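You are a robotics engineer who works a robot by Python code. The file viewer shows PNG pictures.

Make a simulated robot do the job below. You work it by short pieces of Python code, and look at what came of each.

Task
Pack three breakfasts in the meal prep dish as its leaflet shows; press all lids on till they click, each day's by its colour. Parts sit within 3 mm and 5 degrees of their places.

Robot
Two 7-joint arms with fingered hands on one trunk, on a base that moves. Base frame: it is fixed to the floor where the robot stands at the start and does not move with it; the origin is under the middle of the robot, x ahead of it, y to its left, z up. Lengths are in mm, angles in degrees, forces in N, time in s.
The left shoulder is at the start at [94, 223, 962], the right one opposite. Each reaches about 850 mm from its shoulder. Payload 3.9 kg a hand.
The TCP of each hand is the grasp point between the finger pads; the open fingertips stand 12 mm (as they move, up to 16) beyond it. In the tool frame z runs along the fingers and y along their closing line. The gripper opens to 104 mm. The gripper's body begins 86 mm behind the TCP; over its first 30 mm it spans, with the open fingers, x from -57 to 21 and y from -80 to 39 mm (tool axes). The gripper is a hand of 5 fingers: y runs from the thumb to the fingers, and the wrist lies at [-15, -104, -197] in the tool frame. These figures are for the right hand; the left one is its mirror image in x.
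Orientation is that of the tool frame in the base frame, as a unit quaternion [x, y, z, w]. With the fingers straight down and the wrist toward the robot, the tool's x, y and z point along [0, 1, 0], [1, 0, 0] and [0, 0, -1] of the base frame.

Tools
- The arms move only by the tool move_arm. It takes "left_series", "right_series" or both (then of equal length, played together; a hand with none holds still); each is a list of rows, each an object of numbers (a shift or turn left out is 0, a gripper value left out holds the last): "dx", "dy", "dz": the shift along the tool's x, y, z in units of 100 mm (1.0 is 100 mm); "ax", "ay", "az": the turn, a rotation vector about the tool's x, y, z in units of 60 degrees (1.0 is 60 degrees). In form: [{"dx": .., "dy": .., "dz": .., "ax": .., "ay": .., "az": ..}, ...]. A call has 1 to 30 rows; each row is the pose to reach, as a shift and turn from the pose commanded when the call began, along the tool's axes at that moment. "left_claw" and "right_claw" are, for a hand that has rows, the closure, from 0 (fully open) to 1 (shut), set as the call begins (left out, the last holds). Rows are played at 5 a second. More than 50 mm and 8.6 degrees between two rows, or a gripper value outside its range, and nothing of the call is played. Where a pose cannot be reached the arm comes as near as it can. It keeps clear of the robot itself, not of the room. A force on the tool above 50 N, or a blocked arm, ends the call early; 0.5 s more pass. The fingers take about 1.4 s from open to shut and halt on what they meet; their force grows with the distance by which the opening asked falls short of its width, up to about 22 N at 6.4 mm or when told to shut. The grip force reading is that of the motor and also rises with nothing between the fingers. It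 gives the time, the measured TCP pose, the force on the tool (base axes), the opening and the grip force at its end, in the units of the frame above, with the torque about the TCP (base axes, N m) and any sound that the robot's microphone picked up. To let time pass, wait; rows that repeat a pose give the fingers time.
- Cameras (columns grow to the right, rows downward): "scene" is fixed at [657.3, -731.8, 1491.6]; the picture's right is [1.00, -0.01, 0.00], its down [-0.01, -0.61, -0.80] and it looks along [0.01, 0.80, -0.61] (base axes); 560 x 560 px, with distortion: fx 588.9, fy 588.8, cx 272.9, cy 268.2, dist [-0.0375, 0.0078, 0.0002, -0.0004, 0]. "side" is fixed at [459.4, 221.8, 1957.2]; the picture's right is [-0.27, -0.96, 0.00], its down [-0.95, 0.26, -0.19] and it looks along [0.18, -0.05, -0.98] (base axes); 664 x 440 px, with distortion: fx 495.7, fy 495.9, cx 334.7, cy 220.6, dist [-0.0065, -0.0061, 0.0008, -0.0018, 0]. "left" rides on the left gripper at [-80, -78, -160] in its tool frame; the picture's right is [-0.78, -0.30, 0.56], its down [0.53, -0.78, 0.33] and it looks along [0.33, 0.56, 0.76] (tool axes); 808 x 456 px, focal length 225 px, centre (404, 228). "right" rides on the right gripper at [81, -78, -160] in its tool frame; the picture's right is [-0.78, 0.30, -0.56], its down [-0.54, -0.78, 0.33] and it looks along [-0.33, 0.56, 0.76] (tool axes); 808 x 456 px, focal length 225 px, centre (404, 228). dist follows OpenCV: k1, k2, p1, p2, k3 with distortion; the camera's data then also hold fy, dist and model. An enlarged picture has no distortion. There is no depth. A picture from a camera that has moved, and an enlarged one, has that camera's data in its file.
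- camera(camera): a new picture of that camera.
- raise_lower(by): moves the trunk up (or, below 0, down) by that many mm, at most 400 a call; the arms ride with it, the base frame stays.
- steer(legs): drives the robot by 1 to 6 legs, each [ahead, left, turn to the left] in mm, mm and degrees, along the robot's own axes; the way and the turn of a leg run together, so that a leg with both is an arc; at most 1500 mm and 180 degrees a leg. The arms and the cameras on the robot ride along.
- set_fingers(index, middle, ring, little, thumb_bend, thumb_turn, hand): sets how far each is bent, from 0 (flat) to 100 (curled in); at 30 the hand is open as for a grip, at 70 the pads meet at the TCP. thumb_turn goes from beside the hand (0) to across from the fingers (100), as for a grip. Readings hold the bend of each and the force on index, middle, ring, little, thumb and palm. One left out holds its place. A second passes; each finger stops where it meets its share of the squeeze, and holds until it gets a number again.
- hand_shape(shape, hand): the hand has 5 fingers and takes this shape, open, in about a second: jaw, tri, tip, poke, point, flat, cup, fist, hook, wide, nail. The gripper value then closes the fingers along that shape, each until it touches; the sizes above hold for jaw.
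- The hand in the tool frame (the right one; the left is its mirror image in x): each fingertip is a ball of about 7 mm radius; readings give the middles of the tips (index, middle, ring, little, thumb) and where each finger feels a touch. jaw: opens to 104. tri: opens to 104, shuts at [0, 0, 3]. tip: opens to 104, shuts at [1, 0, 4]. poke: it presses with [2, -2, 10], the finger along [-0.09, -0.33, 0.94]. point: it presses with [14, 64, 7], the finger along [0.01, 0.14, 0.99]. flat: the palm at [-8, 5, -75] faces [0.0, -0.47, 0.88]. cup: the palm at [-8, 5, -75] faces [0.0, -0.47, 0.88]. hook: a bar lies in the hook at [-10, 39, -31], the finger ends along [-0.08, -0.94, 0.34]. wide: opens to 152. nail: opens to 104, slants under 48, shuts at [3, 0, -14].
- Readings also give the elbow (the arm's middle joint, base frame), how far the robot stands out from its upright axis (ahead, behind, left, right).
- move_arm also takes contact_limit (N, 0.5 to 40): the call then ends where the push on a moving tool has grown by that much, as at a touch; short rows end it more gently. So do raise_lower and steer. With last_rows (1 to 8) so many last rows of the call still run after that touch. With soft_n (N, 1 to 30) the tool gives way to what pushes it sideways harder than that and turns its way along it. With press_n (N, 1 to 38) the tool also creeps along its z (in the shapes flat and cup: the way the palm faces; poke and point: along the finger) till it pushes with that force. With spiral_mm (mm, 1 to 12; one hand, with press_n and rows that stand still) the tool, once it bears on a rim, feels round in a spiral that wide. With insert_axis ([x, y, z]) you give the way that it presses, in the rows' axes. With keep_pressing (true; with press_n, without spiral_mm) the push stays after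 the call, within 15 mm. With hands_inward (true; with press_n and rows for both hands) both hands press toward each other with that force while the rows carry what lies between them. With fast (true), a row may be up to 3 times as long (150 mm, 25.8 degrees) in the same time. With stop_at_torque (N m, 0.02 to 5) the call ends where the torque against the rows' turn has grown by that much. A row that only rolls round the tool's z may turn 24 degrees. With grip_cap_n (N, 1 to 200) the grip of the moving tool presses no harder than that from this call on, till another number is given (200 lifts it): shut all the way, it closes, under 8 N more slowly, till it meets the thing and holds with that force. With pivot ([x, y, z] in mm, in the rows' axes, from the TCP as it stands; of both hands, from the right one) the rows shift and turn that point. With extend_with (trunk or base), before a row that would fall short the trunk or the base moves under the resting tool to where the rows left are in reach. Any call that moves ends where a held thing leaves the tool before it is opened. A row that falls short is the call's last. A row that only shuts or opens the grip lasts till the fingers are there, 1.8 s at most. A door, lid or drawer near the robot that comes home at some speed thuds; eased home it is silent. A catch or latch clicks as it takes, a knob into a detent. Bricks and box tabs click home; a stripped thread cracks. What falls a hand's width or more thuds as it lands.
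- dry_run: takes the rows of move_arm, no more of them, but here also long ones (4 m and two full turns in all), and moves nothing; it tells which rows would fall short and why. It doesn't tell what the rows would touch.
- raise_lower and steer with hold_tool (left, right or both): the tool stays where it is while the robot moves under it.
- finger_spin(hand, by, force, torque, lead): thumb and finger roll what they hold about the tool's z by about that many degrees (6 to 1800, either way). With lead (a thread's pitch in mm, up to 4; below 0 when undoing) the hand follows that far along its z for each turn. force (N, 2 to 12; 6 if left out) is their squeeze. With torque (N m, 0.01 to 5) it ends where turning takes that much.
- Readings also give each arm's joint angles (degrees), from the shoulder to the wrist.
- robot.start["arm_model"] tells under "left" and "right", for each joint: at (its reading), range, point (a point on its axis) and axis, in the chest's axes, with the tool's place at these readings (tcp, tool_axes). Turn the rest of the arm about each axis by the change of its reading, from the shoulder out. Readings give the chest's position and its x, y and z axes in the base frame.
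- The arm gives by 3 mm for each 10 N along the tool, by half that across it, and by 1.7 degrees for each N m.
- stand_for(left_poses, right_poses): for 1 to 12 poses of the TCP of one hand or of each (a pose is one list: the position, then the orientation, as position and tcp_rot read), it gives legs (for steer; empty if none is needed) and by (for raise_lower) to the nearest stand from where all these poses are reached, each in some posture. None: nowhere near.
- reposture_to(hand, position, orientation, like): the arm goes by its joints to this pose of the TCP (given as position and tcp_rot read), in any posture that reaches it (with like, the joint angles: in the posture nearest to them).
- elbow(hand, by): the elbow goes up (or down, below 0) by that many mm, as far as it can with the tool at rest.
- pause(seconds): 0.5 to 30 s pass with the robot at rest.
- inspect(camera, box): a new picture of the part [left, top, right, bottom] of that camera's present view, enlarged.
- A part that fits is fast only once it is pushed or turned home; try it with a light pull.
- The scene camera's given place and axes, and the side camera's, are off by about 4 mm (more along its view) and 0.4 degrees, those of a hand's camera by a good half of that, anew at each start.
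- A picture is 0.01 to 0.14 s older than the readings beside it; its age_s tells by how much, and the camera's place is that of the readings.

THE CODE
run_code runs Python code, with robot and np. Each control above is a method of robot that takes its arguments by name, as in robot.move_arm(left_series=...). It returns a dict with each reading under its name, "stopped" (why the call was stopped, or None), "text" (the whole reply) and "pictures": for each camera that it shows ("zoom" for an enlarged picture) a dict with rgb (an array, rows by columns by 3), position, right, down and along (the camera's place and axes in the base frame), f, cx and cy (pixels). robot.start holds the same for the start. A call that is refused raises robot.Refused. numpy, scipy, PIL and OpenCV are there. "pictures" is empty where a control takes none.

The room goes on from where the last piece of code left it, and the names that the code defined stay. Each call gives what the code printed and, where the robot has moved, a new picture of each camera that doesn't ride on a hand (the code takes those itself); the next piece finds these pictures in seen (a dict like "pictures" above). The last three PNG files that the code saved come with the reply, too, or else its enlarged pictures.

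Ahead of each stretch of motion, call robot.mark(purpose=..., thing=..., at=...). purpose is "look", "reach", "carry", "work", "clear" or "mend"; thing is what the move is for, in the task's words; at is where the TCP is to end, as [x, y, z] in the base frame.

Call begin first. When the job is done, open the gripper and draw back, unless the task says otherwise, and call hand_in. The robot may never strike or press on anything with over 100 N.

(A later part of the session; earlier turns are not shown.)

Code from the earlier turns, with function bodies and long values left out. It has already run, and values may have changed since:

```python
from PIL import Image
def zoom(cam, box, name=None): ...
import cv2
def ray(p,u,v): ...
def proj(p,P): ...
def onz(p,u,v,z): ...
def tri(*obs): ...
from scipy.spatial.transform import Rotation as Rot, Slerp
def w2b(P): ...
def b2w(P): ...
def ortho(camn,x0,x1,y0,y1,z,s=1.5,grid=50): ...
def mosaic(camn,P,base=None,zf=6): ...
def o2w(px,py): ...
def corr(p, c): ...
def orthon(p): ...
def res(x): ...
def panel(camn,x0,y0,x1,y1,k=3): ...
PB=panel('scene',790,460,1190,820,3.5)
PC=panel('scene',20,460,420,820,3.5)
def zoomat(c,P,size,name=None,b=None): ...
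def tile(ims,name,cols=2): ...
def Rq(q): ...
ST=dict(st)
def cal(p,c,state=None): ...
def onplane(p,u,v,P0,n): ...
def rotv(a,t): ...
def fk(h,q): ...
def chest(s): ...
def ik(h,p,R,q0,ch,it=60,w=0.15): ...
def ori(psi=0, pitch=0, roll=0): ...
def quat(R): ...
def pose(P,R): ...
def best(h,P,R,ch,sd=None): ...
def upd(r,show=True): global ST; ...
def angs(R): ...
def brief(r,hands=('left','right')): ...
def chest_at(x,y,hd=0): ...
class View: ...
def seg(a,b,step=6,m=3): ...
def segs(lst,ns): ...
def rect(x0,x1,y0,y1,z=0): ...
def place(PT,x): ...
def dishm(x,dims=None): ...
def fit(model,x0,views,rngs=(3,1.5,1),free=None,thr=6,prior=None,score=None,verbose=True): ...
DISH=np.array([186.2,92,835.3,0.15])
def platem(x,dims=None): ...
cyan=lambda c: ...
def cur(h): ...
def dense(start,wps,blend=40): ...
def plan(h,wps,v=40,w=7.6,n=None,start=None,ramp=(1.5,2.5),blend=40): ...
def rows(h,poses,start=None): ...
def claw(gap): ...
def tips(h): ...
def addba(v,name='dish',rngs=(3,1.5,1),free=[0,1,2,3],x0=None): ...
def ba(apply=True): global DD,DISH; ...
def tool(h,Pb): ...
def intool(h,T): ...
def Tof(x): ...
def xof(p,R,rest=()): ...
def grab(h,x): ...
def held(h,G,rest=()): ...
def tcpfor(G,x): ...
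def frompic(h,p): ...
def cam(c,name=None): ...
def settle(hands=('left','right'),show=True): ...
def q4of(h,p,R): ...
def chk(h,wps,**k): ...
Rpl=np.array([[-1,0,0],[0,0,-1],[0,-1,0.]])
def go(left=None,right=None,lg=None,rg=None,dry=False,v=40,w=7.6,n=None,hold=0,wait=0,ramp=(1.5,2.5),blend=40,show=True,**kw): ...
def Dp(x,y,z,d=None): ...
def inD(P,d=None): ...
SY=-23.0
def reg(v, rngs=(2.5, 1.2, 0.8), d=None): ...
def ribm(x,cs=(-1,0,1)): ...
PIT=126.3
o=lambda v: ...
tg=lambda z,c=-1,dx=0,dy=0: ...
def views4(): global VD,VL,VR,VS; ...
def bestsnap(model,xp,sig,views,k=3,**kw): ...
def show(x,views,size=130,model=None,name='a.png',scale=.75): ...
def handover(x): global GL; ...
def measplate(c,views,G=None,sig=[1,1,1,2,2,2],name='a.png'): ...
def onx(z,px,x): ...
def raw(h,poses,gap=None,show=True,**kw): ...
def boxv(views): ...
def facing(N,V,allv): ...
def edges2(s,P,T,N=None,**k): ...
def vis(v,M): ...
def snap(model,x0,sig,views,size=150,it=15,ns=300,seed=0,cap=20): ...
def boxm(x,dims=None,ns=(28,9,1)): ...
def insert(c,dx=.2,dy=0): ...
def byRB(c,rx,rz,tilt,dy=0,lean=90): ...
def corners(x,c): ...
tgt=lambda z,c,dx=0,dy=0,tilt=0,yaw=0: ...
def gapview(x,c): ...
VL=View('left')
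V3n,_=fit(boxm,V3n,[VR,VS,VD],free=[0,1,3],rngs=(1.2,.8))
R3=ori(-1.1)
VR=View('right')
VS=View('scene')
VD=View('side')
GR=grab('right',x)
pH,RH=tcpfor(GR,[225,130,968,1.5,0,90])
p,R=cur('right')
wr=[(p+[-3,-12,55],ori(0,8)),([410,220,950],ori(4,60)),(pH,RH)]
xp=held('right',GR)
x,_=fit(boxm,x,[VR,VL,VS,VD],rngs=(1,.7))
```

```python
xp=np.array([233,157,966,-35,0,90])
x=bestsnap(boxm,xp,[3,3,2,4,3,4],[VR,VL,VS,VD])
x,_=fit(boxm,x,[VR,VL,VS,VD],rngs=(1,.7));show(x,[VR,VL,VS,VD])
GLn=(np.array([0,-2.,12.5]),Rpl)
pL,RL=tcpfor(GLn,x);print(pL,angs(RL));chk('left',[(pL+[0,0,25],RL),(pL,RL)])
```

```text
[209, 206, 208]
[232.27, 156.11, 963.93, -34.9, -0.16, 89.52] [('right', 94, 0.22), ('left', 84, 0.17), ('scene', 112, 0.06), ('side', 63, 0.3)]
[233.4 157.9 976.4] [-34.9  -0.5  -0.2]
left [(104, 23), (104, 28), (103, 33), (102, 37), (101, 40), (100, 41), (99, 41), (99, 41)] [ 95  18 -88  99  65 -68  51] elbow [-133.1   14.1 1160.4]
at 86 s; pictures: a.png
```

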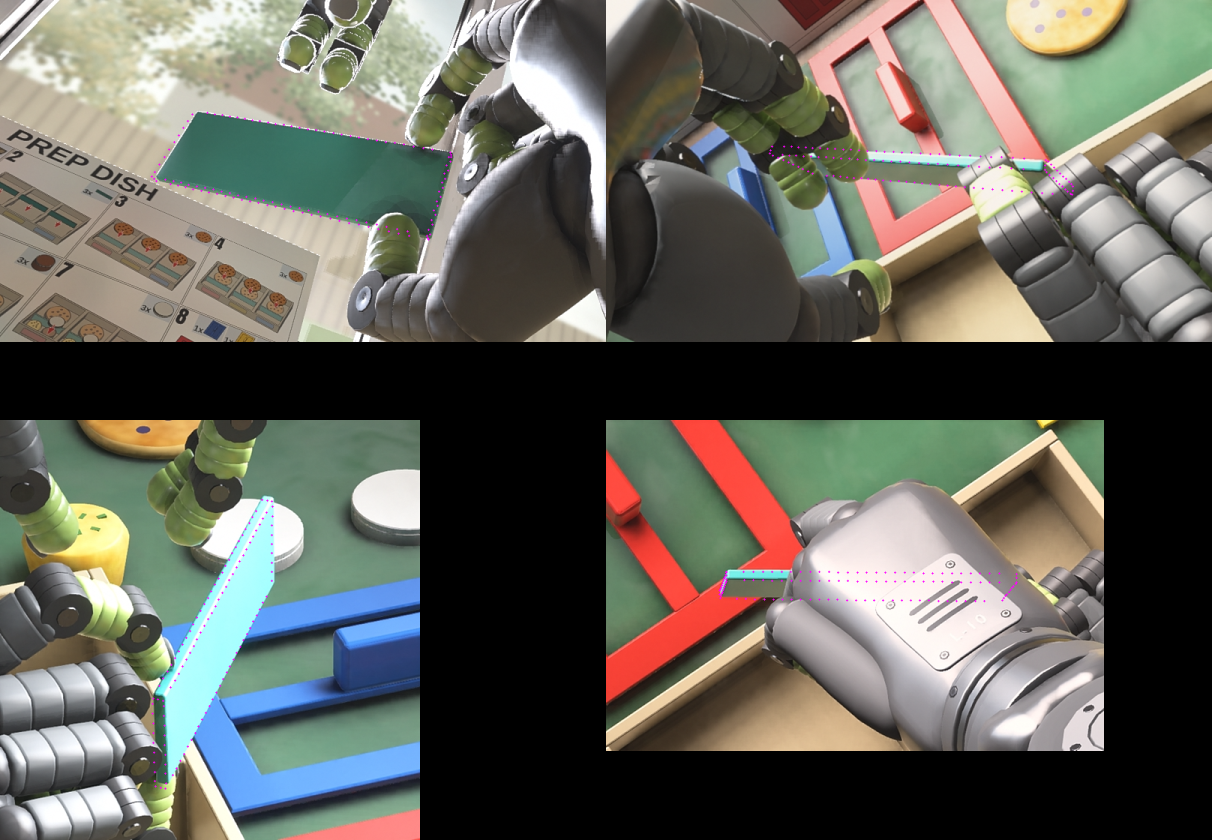

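```python
robot.mark(purpose='reach',thing='upright divider in the right hand',at=list(w2b(pL)))
r=go(left=[(pL+[0,0,27],RL,6),(pL,RL)],v=14)
r=go(left=[],lg=0,n=1,grip_cap_n=18)
f=r['left_finger forces'];assert f[4]>8 and f[0]+f[1]>8 and r['left_touch'][4] is not None
p,R=cur('right')
robot.mark(purpose='clear',thing='divider, now in the left hand',at=list(w2b(p+[25,-28,0])))
go(right=[(p+[25,-28,0],R)],rg=46,wait=2,v=20)
settle();views4()
t=ST['left_touch'];print(t)
xp=held('left',(np.array([0,(t[0][1]+t[1][1])/4+t[4][1]/2+.5,13]),Rpl));xp[3]-=np.degrees((t[1][1]-t[0][1])/17)/2;print(xp)
x=bestsnap(boxm,xp,[1.5,1.5,2,3,3,4],[VR,VL,VS,VD])
x,_=fit(boxm,x,[VR,VL,VS,VD],rngs=(1,.7));show(x,[VR,VL,VS,VD])
GL=grab('left',x);print(GL[0],Rot.from_matrix(Rpl.T@GL[1]).as_euler('ZYX',degrees=True))
```

```text
t 88.4 stopped: None {}
  left [235.  159.7 977.1] [-34.8  -0.5  -0.1] F [ 1.1  0.5 -0.8] gap 23.0 grip 0.1 ff [0.0, 0.0, 0.1, 0.0, 0.1, 0.1] q [ 94  18 -86  99  64 -69  51]
t 89.7 stopped: None {}
  left [235.1 159.8 977.1] [-34.8  -0.5  -0.1] F [0.2 0.2 0. ] gap 0.4 grip 18.1 ff [5.1, 3.2, 0.1, 0.0, 8.3, 0.0] q [ 94  18 -86  99  64 -69  51]
  >> ['left_mean force: [0.07, 0.32, 0.2]', 'left_touch: [[-8.8, -1.1, 4.0], [8.6, 0.2, 3.2], -, -, [0.4, -3.7, 2.8]]']
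t 92.1 stopped: None {}
  right [290.9 110.3 964.9] [10.9 90.4  0.5] F [ 0.2  0.3 -0.1] gap 46.2 grip 0.1 ff [0.1, 0.1, 0.0, 0.1, 0.1, 0.1] q [ 38  46 -88 116 -94 -82 117]
  settled left [234.6 160.1 975.7] [-34.8  -0.5  -0.2]
  settled right [289.  111.4 966. ] [11.1 90.3  0.4]
[[-4.8, -0.1, 3.9], [9.5, -0.2, 2.8], None, None, [1.2, -3.9, 3.0]]
[233.7 158.7 962.7 -34.6  -0.2  89.5]
[177, 200, 205]
[232.29, 159.1, 968.82, -37.1, 5.88, 84.17] [('right', 106, 0.12), ('left', 78, 0.22), ('scene', 92, 0.11), ('side', 83, 0.24)]
[ 1.4 -2.1  6.9] [-6.1 -2.3 -5.1]
at 92 s; pictures: scene, side, a.png
```

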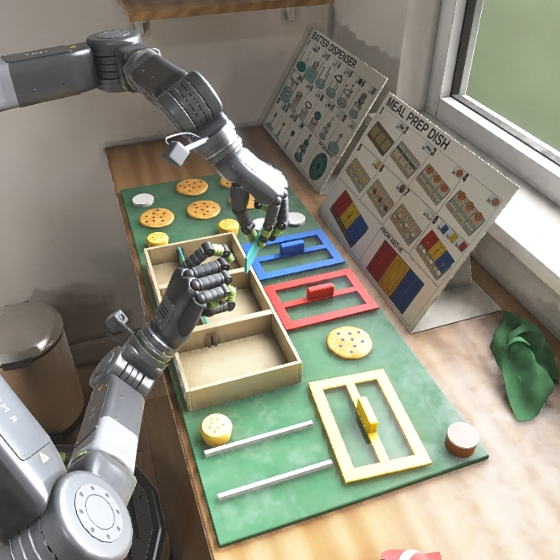

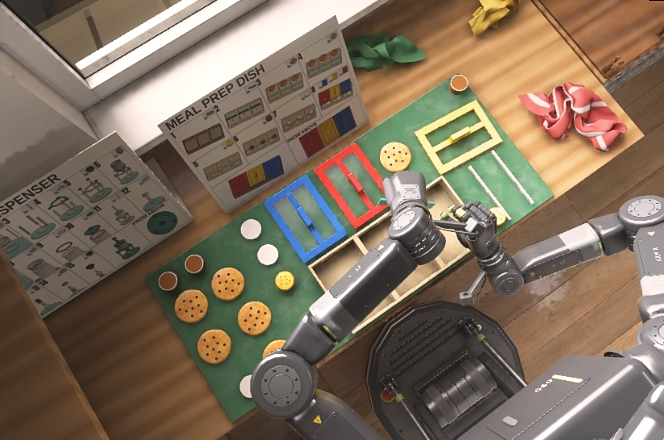

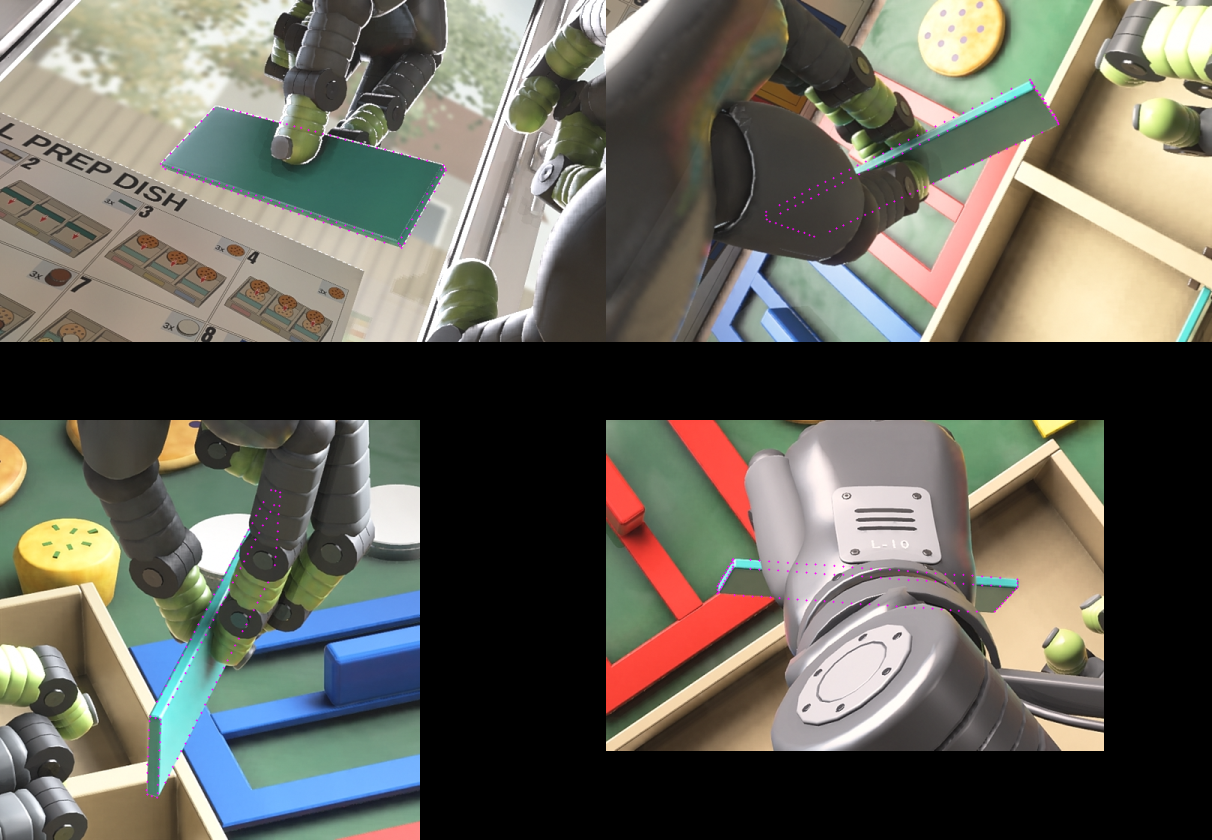

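```python
def duo(pl,pr,lg=None,rg=None,dl=0,dr=0,show=True,**kw):
    pl=[cur('left')]*dl+list(pl);pr=[cur('right')]*dr+list(pr);n=max(len(pl),len(pr))
    pl+=pl[-1:]*(n-len(pl));pr+=pr[-1:]*(n-len(pr))
    for h,ps in(('left',pl),('right',pr)):
        q4=max(q4of(h,*p) for p in ps)
        if q4>141.5: raise Exception('elbow would fold: %s %.0f'%(h,q4))
    a=dict(left_series=rows('left',pl),right_series=rows('right',pr))
    if lg is not None: a['left_claw']=claw(lg)
    if rg is not None: a['right_claw']=claw(rg)
    r=robot.move_arm(**a,**kw);upd(r,False)
    if show: brief(r)
    extra=[l for l in r['text'].split('\n') if l.split(':')[0] not in robot.start and 'joints allow' not in l and 'mean force' not in l]
    if extra: print('  >>',extra)
    return r
pL,RL=tgt(20.5,1,0,0,-1);print(pL,angs(RL))
wl=[(pL+[-8,12,60],RL),(pL,RL)];wr=[([420,170,950],ori(20,55)),([480,240,900],ori(40))]
chk('left',wl);chk('right',wr)
robot.mark(purpose='carry',thing="divider to Wednesday's slot",at=list(w2b(pL)))
duo(plan('left',wl,ramp=(1.5,4)),plan('right',wr),dl=6)
settle();views4();addba(VL);reg(VL)
x=measplate(1,[VL,VD,VS],sig=[1,1,1.5,1.5,2,1.5],name='b.png');print(corners(x,1))
gapview(x,1)
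```

```text
[312.4  70.2 863.5] [ 1.8  5.  -7.3]
left [(100, 40), (102, 38), (105, 35), (106, 31), (106, 26), (105, 21), (104, 21), (103, 20), (103, 20)] [ 81  -3 -99 103  34 -93 112] elbow [ -15.7   15.4 1080.4]
right [(117, 27), (121, 23), (124, 20), (125, 19), (124, 20), (122, 22), (120, 24), (117, 27), (113, 31), (109, 19), (103, 'X'), (97, 'X'), (90, 'X'), (85, 'X'), (83, 'X')] [ 121   47 -147   83  -35   27  137] elbow [ 628.3  -85.5 1244.9]
t 97.2 stopped: None {}
  left [312.   68.8 864. ] [ 1.6  5.  -7.6] F [0.5 0.2 0.3] gap 0.2 grip 18.6 ff [8.8, 7.8, 0.1, 0.0, 16.4, 0.0] q [ 76  -2 -94 104  30 -97 108]
  right [483.5 236.1 898.8] [39.5  0.1 -0.1] F [-0.4  0.3 -0.2] gap 46.2 grip 0.0 ff [0.0, 0.0, 0.0, 0.0, 0.0, 0.0] q [ 92  60 -98  85 102 -46 -20]
  >> ['left_touch: [[-4.9, 0.4, 3.8], [8.8, 0.6, 3.3], -, -, [1.8, -4.1, 2.4]]']
  settled left [312.6  68.2 864.4] [ 1.7  4.9 -7.4]
  settled right [481.9 236.3 899.6] [39.8 -0.1 -0.1]
[185.28, 91.13, 836.36, 0.19, 378.86, 180.36, 5.77] [('left', 102, 0.19)]
reg left [ 0.2  0.1 -0.4] [-0.02, -0.0, -0.06] 101 0.11
[114, 114]
[313.98, 67.26, 855.86, -0.87, 2.12, 90.74] [('left', 68, 0.11), ('side', 51, 0.12), ('scene', 62, 0.18)]
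pred [ 0.2 -2.1 21.4] [-0.1 -1.2 89.8] meas [ 2.  -1.5 20.1] [-1.   2.1 90.7]
[[-54.8  -0.3   5.9]
 [-53.6  -0.8  38.4]
 [ 57.5  -2.3   1.7]
 [ 58.7  -2.7  34.3]]
side camera at [-267.6  -16.9 1119.2]
left camera at [  6.8 -89.8 190. ]
side camera at [-379.6  -16.9 1119.2]
at 97 s; pictures: scene, side, b.png, a.png
```

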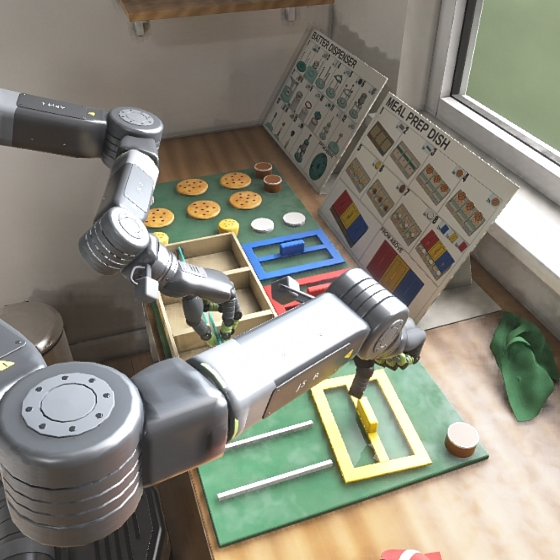

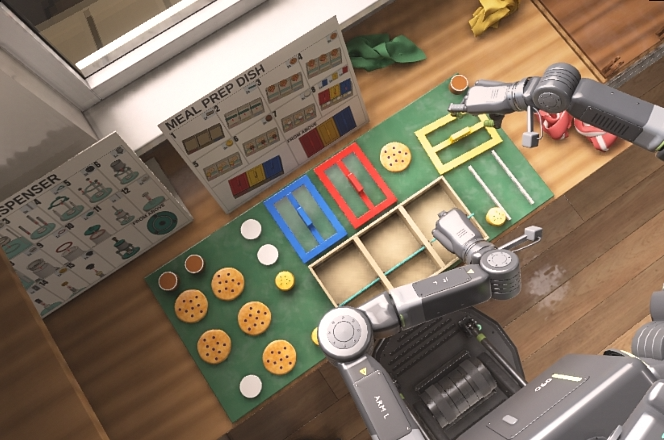

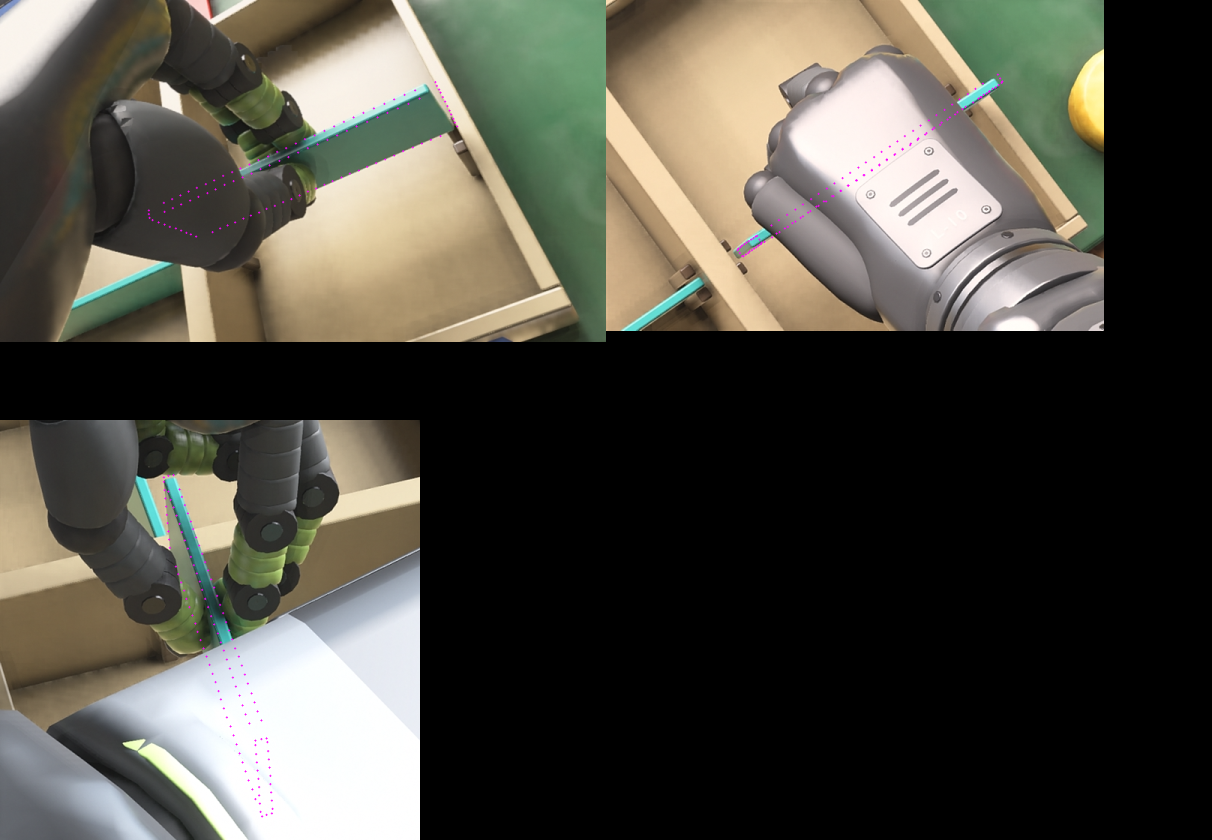

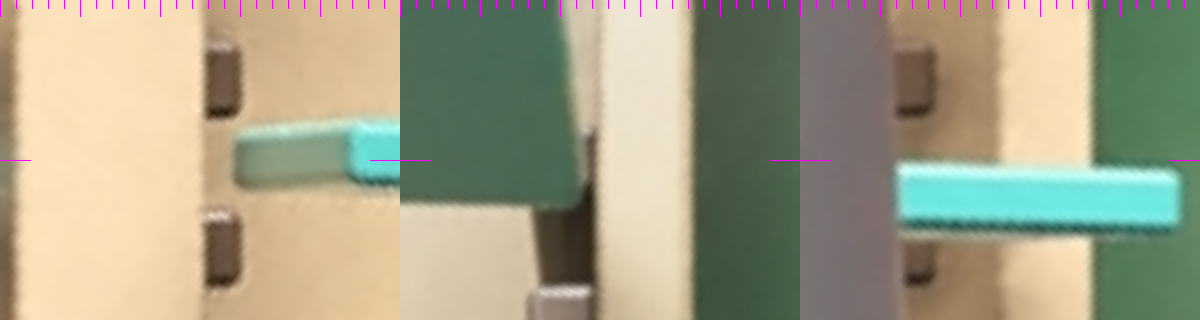

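```python
x=np.r_[Dp(PIT+.0,SY-1.5,20.6),DISH[3]-1.5,-.9,89.8]
GL=grab('left',x)
raw('left',[tgt(z,1,0,-.2,-.9) for z in(20,19.3,19,19)])
settle(['left']);VL=View('left');VD=View('side');reg(VL);print(inD(held('left',GL))-[PIT,SY,0])
gapview(x,1)
```

```text
t 98.1 stopped: None {}
  left [312.4  69.4 862.3] [ 3.2  4.8 -7.5] F [ 0.6 -0.8 -0.1] gap 0.2 grip 17.8 ff [8.8, 7.8, 0.1, 0.2, 16.5, 0.1] q [ 75  -2 -94 103  30 -98 108]
  >> ['left_touch: [[-4.8, 0.4, 4.1], [9.1, 0.7, 3.1], -, -, [1.8, -4.2, 2.1]]']
  settled left [311.1  69.6 864.2] [ 3.1  4.8 -7.4]
reg left [ 1.4 -0.6  0.6] [-0.03, 0.01, -0.03] 81 0.18
[-1.5 -0.1 20.4]
side camera at [-267.6  -16.9 1119.2]
left camera at [  8.6 -87.2 190.9]
side camera at [-379.6  -16.9 1119.2]
at 98 s; pictures: scene, side, a.png
```

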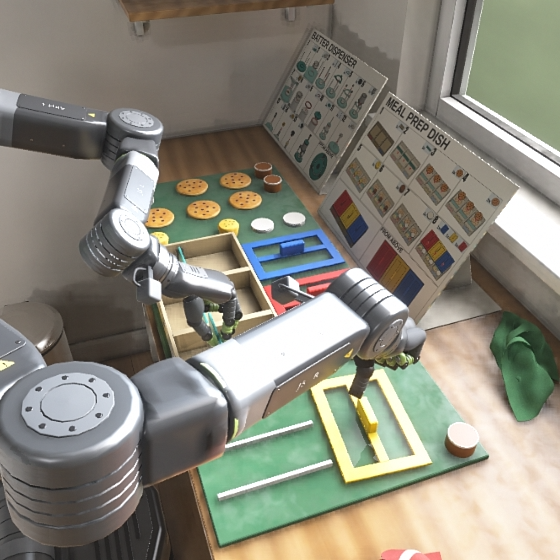

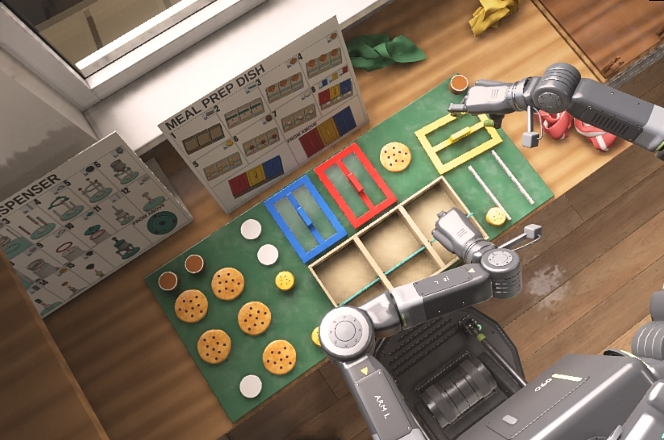

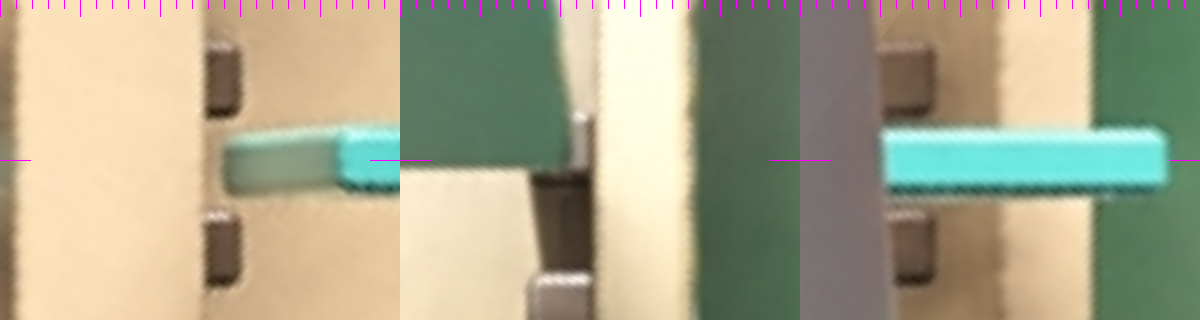

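```python
p,R=cur('left')
robot.mark(purpose='work',thing="divider into Wednesday's slot",at=list(w2b(p+[0,0,-43])))
raw('left',[(p+[.35,.2,-d],R) for d in(.5,2,4,7,10,13,16,17.5)],contact_limit=2.5)
settle(['left']);VL=View('left');VD=View('side');reg(VL)
gapview(x,1)
```

```text
t 100.2 stopped: None {}
  left [312.6  70.8 844.9] [ 3.2  4.9 -7.5] F [-1.2 -1.2 -0.6] gap 0.2 grip 17.5 ff [8.7, 7.8, 0.0, 0.1, 16.6, 0.0] q [ 71  -2 -93 102  26 -98 106]
  >> ['left_touch: [[-4.4, 0.1, 4.0], [9.1, 0.6, 2.4], -, -, [1.8, -3.4, 3.3]]']
  settled left [313.   70.1 845.9] [ 3.2  4.8 -7.5]
reg left [ 0.4  0.3 -0.5] [-0.06, 0.01, -0.07] 119 0.16
side camera at [-267.6  -16.9 1119.2]
left camera at [  9.6 -85.9 171.5]
side camera at [-379.6  -16.9 1119.2]
at 100 s; pictures: scene, side, a.png
```

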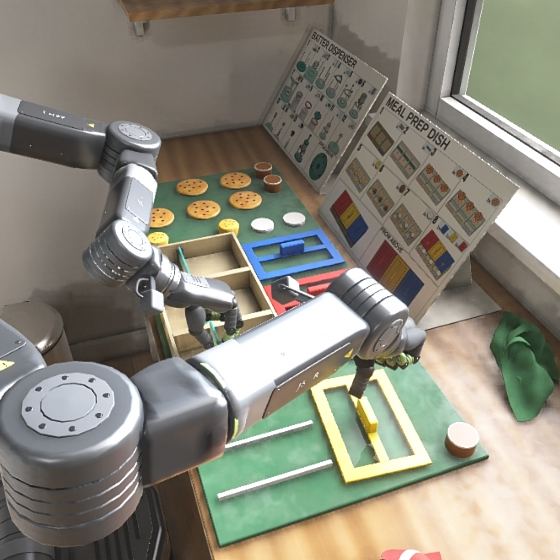

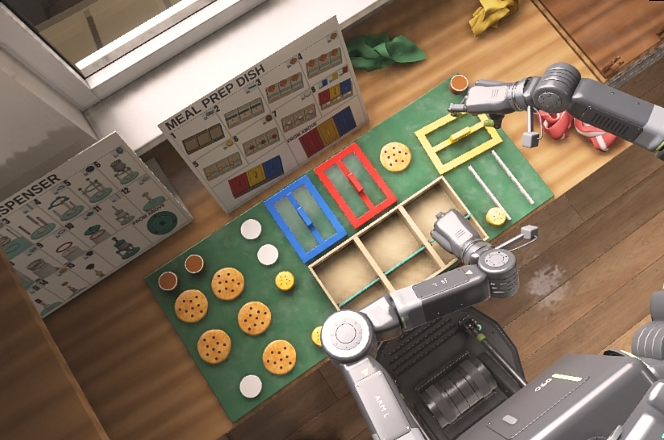

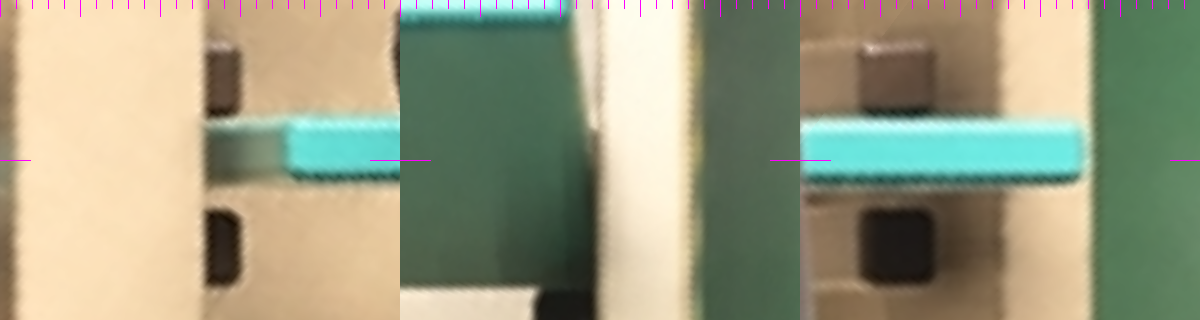

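```python
p,R=cur('left')
raw('left',[(p+[0,-.2,-d],R) for d in(3,8,13,18,22,25,27,29)],contact_limit=4)
settle(['left']);print(cur('left')[0]-p)
def affine(c):
    # c: picture points of top NL,NR,FL,FR and bottom NL,NR
    X=np.array([[-189.6,-90.2,0],[189.6,-90.2,0],[-189.6,90.2,0],[189.6,90.2,0],[-189.6,-90.2,-46],[189.6,-90.2,-46]])
    A,*_=np.linalg.lstsq(np.c_[X,np.ones(6)],np.array(c,float),rcond=None);return A
A7=affine([(75,851),(1194,1010),(175,422),(1294,580),(72,944),(1193,1104)])
A5=affine([(76,847),(1193,1004),(175,419),(1293,577),(73,939),(1191,1098)])
def circ(im,A,c,r,col):
    t=np.linspace(0,2*np.pi,60);P=np.c_[c[0]+r*np.cos(t),c[1]+r*np.sin(t),t*0+c[2],t*0+1]@A
    for u in P: cv2.circle(im,(int(round(u[0])),int(round(u[1]))),1,col,-1)
def line(im,A,a,b,col):
    for s in np.linspace(0,1,40):
        u=np.r_[np.array(a)*(1-s)+np.array(b)*s,1]@A;cv2.circle(im,(int(round(u[0])),int(round(u[1]))),1,col,-1)
i7=PB.copy();i5=PC.copy()
for c in(-1,0,1):
    for im,A in((i7,A7),(i5,A5)):
        circ(im,A,(c*PIT,31.5,-20),37.5,(0,0,255))
        line(im,A,(c*PIT-56,-25,-40),(c*PIT+56,-25,-40),(255,0,255));line(im,A,(c*PIT-56,-25,-7),(c*PIT+56,-25,-7),(255,0,255))
        line(im,A,(c*PIT-56,84.3,-40),(c*PIT+56,84.3,-40),(255,0,255))
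    circ(i7,A7,(c*PIT-26,-56,-17),22,(0,0,255));circ(i7,A7,(c*PIT+26,-56,-13),21.5,(0,0,255))
Image.fromarray(i7[400:1120,50:1320]).save('a.png');Image.fromarray(i5[400:1120,50:1320]).save('b.png')
```

```text
t 102.4 stopped: stopped in row 8 (left hand): the force on the tool changed by as much as was asked; the commanded pose now lies on the row's line, as far along as the tool got {}
  left [312.8  69.9 821.7] [ 3.2  4.9 -7.4] F [0.  0.  0.1] gap 0.2 grip 18.0 ff [9.8, 6.5, 0.0, 0.0, 16.4, 0.1] q [ 66  -2 -93 100  20 -96 104]
  >> ['left_touch: [[-4.8, 0.2, 4.0], [11.3, 1.4, 2.8], -, -, [1.9, -4.0, 3.1]]']
  settled left [312.1  70.5 821.9] [ 3.   4.9 -7.5]
[ -0.9   0.4 -24. ]
at 102 s; pictures: scene, side, a.png, b.png
```

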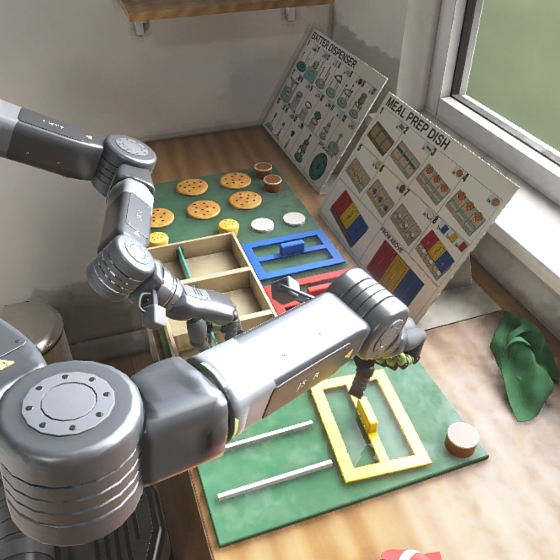

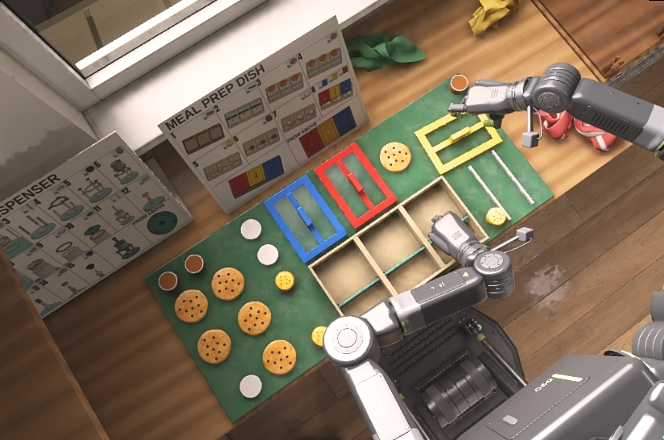

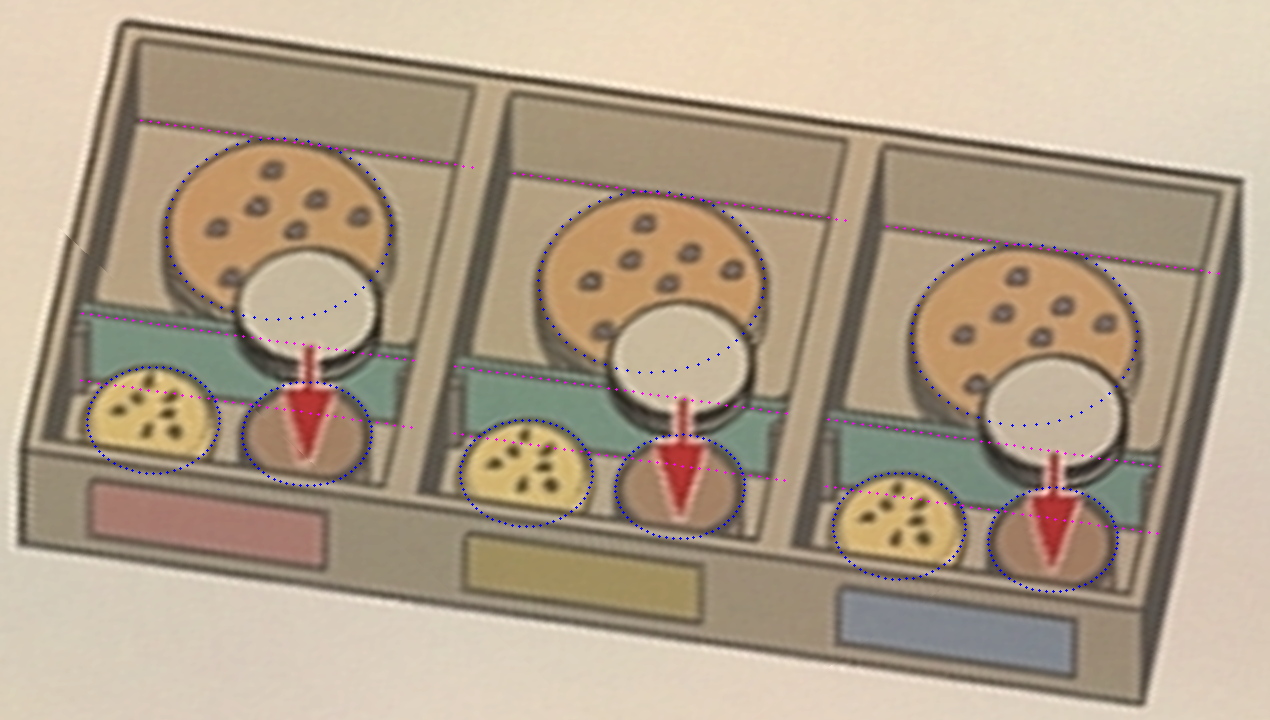

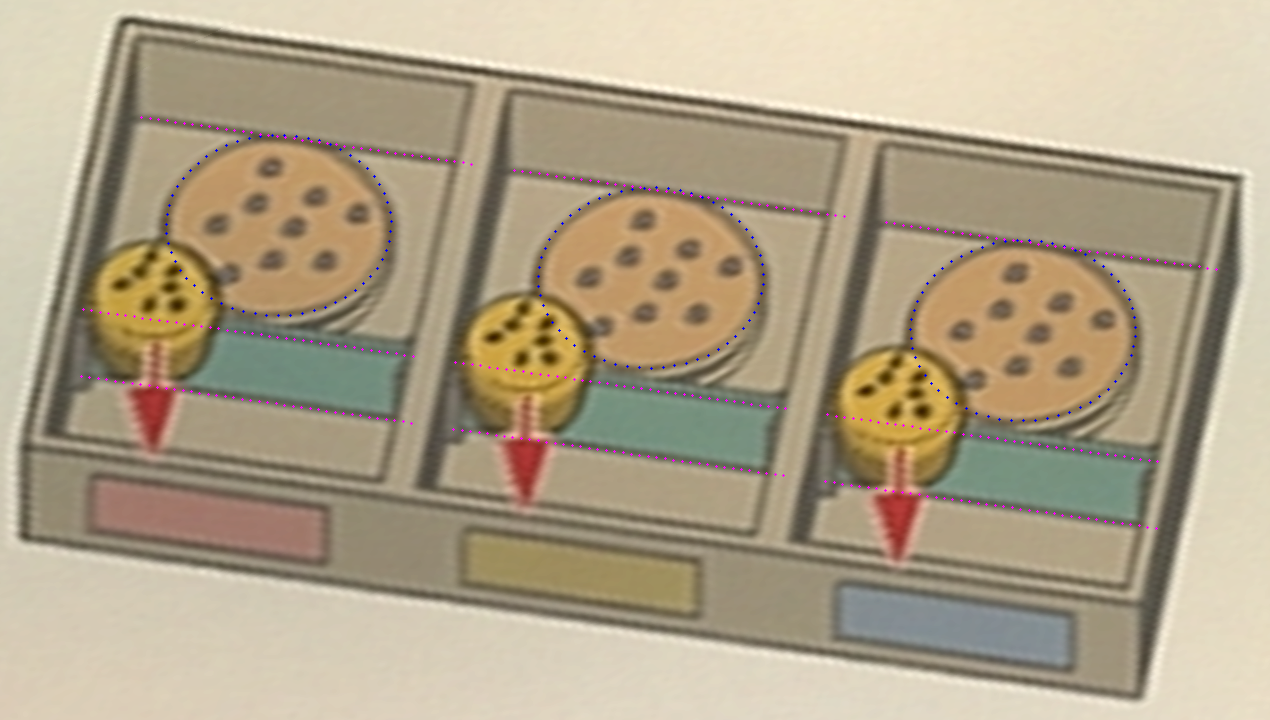

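```python
PAN=np.array([0,31.3]);EGG=np.array([-26,-55.7]);CUP=np.array([26,-56.])
def circm(x,n=48):
    # x: centre, radius; optional tilt about x and y in degrees
    t=np.linspace(0,2*np.pi,n,endpoint=False)
    P=np.c_[np.cos(t),np.sin(t),t*0]*x[3];T=np.c_[-np.sin(t),np.cos(t),t*0]
    if len(x)>4:
        R=Rot.from_rotvec(np.radians([x[4],x[5],0])).as_matrix();P=P@R.T;T=T@R.T
    return P+x[:3],T
VD=View('side');VS=View('scene');VR=View('right')
PK={'A':(-168,48),'B':(-168,152),'C':(-179,256),'D':(-275,258),'E':(-278,153),'R':(322,289)}
for k,p in PK.items():
    x,s=snap(circm,[*p,796,37.6],[3,3,0,.5],[VD],size=110,ns=120,it=9)
    PK[k],_=fit(circm,x,[VD],free=[0,1,3],rngs=(2,1.5))
z=VR.look([322,289,795],70,circm(PK['R'])[0]);z2=VS.look([-168,152,795],100,circm(PK['B'])[0])
tile([z['shown'],z2['shown']],'a.png')
pl,Rl=cur('left')
wl=[(pl+[0,0,65],Rl),([60,70,905],ori(-25)),([*PK['A'][:2],885],ori(-50)),([*PK['A'][:2],835],ori(-50))]
wr=[([*PK['R'][:2],885],ori(50)),([*PK['R'][:2],835],ori(50))]
chk('left',wl);chk('right',wr)
robot.mark(purpose='reach',thing='pancakes',at=list(w2b(wl[-1][0])))
duo(plan('left',wl),plan('right',wr),lg=24,dl=2,dr=10)
upd(robot.hand_shape(shape='tip',hand='left'),False);upd(robot.hand_shape(shape='tip',hand='right'),False)
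settle();views4();print(ST['left_fingertips'],ST['right_fingertips'])
xa,_=fit(circm,PK['A'],[VL],free=[0,1],rngs=(3,2,1.5));xr,_=fit(circm,PK['R'],[VR],free=[0,1],rngs=(3,2,1.5))
tile([VL.look(xa[:3],120,circm(xa)[0])['shown'],VR.look(xr[:3],120,circm(xr)[0])['shown']],'b.png')
```

```text
[-170.34, 50.54, 796.0, 38.34] [('side', 48, 0.21)]
[-170.76, 155.79, 796.0, 38.4] [('side', 48, 0.2)]
[-179.38, 256.62, 796.0, 38.46] [('side', 48, 0.19)]
[-276.14, 261.03, 796.0, 38.42] [('side', 48, 0.18)]
[-279.29, 154.45, 796.0, 38.45] [('side', 48, 0.17)]
[322.3, 287.58, 796.0, 38.21] [('side', 48, 0.2)]
left [(101, 18), (104, 14), (111, 15), (117, 18), (123, 21), (127, 17), (130, 14), (132, 12), (133, 11), (133, 11), (131, 13), (129, 15), (125, 19), (120, 24), (114, 29), (113, 31), (112, 32)] [ 71  86 -90 112 102 -38 -36] elbow [-372.9 -266.  1137.5]
right [(84, 50), (83, 51), (81, 51), (78, 52), (74, 53), (71, 54), (69, 54), (69, 55)] [ 82  35 -92  69  97 -43 -21] elbow [ 566.7  -21.3 1093.3]
t 108.7 stopped: None {}
  left [-171.4   48.3  834.9] [-49.5  -0.    0.2] F [0.4 0.2 0.7] gap 24.3 grip 0.1 ff [0.0, 0.0, 0.1, 0.0, 0.0, 0.0] q [ 67  87 -86 114 100 -38 -34]
  right [324.  288.8 834.3] [49.8  0.3 -0.2] F [-1.4  0.2  0.2] gap 46.2 grip 0.2 ff [0.0, 0.0, 0.0, 0.0, 0.0, 0.0] q [ 85  35 -97  69 102 -40 -23]
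  settled left [-171.3   49.3  834.2] [-49.5   0.    0. ]
  settled right [322.2 290.  834.4] [49.9  0.   0. ]
[[0.1, 57.1, 2.6], [9.2, -3.4, -47.0], [24.9, -7.6, -55.0], [36.4, -8.1, -62.1], [-0.2, -58.4, 2.2]] [[0.3, 56.6, 2.4], [-9.2, -3.6, -47.4], [-25.3, -7.0, -56.1], [-37.3, -9.4, -61.8], [1.3, -57.5, 2.4]]
[-170.02, 50.91, 796.0, 38.34] [('left', 48, 0.34)]
[322.52, 288.67, 796.0, 38.21] [('right', 48, 0.34)]
at 116 s; pictures: scene, side, a.png, b.png
```

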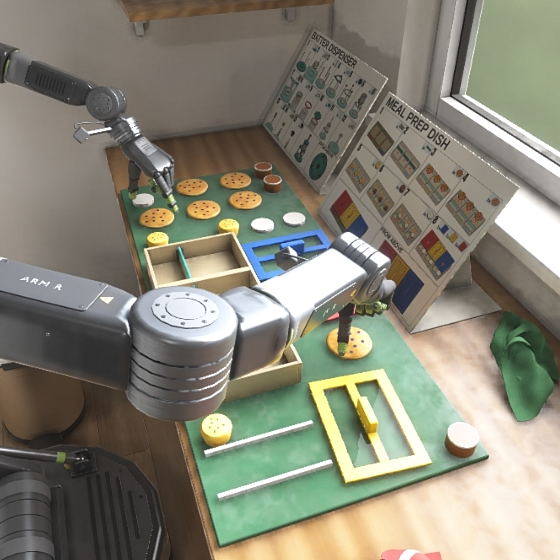

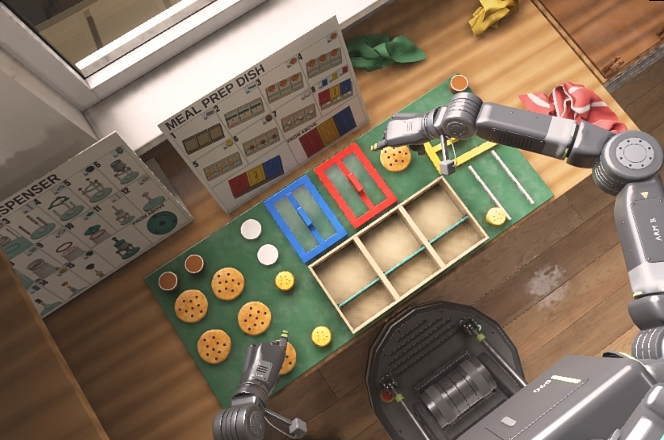

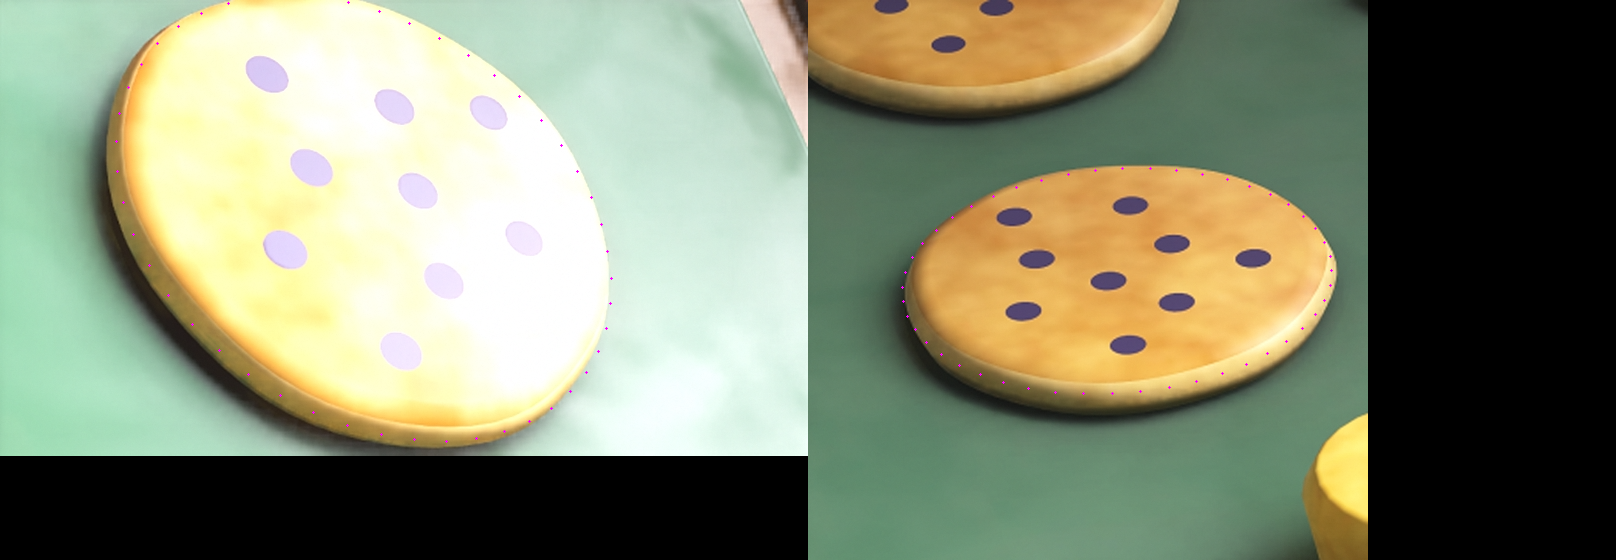

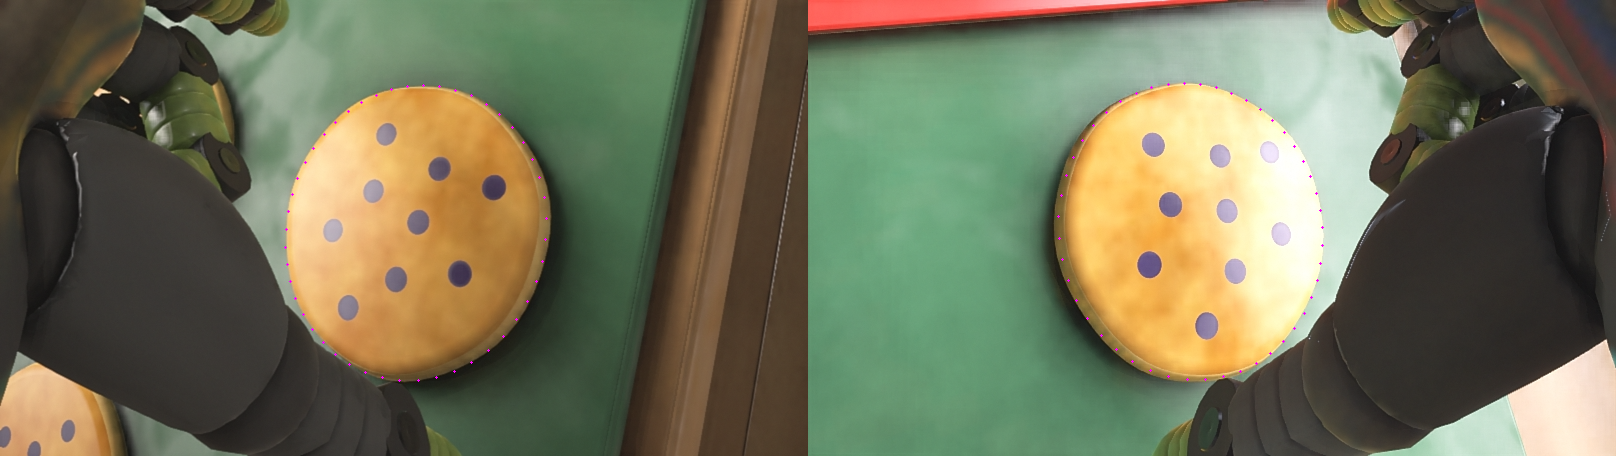

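```python
robot.mark(purpose='reach',thing='pancakes',at=list(w2b([*xa[:2],802])))
go(left=[([*xa[:2],815],ori(-50),5),([*xa[:2],802],ori(-50))],right=[([*xr[:2],815],ori(50),5),([*xr[:2],802],ori(50))],lg=87,rg=87,v=10,contact_limit=3)
print(ST['left_fingertips'],ST['right_fingertips'])
go(left=[],right=[],lg=0,rg=0,n=1,grip_cap_n=7)
print(ST['left_fingertips'],ST['right_fingertips'])
robot.mark(purpose='carry',thing='pancakes',at=list(w2b([*xa[:2],817])))
go(left=[(cur('left')[0]+[0,0,14],cur('left')[1])],right=[(cur('right')[0]+[0,0,14],cur('right')[1])],v=8)
settle();VL=View('left');VR=View('right')
tile([VL.look(xa[:3]+[0,0,14],120)['shown'],VR.look(xr[:3]+[0,0,14],120)['shown']],'b.png')
```

```text
t 118.0 stopped: stopped in row 6 (right hand): the force on the tool changed by as much as was asked; the commanded pose now lies on the row's line, as far along as the tool got {}
  left [-168.4   49.3  811.3] [-50.  -0.   0.] F [ 0.4 -0.   0.9] gap 86.3 grip 0.1 ff [0.1, 0.1, 0.0, 0.0, 0.1, 0.0] q [ 64  85 -87 112 100 -34 -36]
  right [323.7 288.1 812.6] [49.8  0.3 -0.2] F [-0.5  0.5  0. ] gap 92.3 grip 0.1 ff [0.0, 0.0, 0.0, 0.0, 0.1, 0.0] q [ 82  34 -97  67 101 -39 -24]
  >> ["stopped in row 6 (right hand): the force on the tool changed by as much as was asked; the commanded pose now lies on the row's line, as far along as the tool got"]
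[[-0.2, 50.3, 3.8], [9.2, -3.4, -47.0], [24.9, -7.6, -55.0], [36.4, -8.1, -62.1], [-0.5, -51.2, 2.8]] [[0.6, 49.7, 5.0], [-9.2, -3.6, -47.4], [-25.3, -7.0, -56.1], [-36.9, -7.6, -62.5], [-0.9, -52.1, 2.7]]
t 123.5 stopped: None {}
  left [-169.    51.1  811.6] [-50.    0.1  -0.1] F [-0.2  0.6  2.7] gap 0.3 grip 1.2 ff [2.5, 0.1, 0.0, 0.0, 0.1, 0.1] q [ 65  85 -87 112 100 -34 -36]
  right [323.6 287.6 812.6] [49.9  0.2 -0.1] F [-0.6  0.4  0.5] gap 68.8 grip 0.1 ff [0.0, 0.1, 0.1, 0.0, 0.0, 0.0] q [ 82  34 -97  67 101 -39 -24]
  >> ['left_mean force: [-0.13, 0.15, 0.68]', 'left_touch: [[-3.2, 10.0, 12.1], -, -, -, -]', 'right_mean force: [0.09, 0.01, -0.04]']
[[-1.0, 10.4, 4.4], [9.2, -3.4, -47.0], [24.9, -7.6, -55.0], [36.4, -8.1, -62.1], [-0.3, -3.7, 3.4]] [[-0.5, 50.2, 5.5], [-9.2, -3.6, -47.4], [-25.3, -7.0, -56.1], [-36.9, -7.6, -62.5], [-0.3, -24.9, 2.6]]
t 125.0 stopped: None {}
  left [-167.    50.2  823.5] [-50.  -0.   0.] F [-0.2 -0.9  0.6] gap 0.3 grip 7.3 ff [0.0, 0.1, 0.1, 0.0, 0.0, 0.0] q [ 66  85 -86 113 100 -36 -34]
  right [322.  286.6 825.1] [49.8  0.1 -0.1] F [-0.4  0.7 -0.7] gap 64.9 grip 0.0 ff [0.0, 0.1, 0.0, 0.0, 0.1, 0.1] q [ 83  35 -97  69 100 -40 -22]
  settled left [-168.4   50.9  824.7] [-50.   0.  -0.]
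  settled right [322.9 287.6 824.6] [49.9 -0.1 -0. ]
at 127 s; pictures: scene, side, b.png
```

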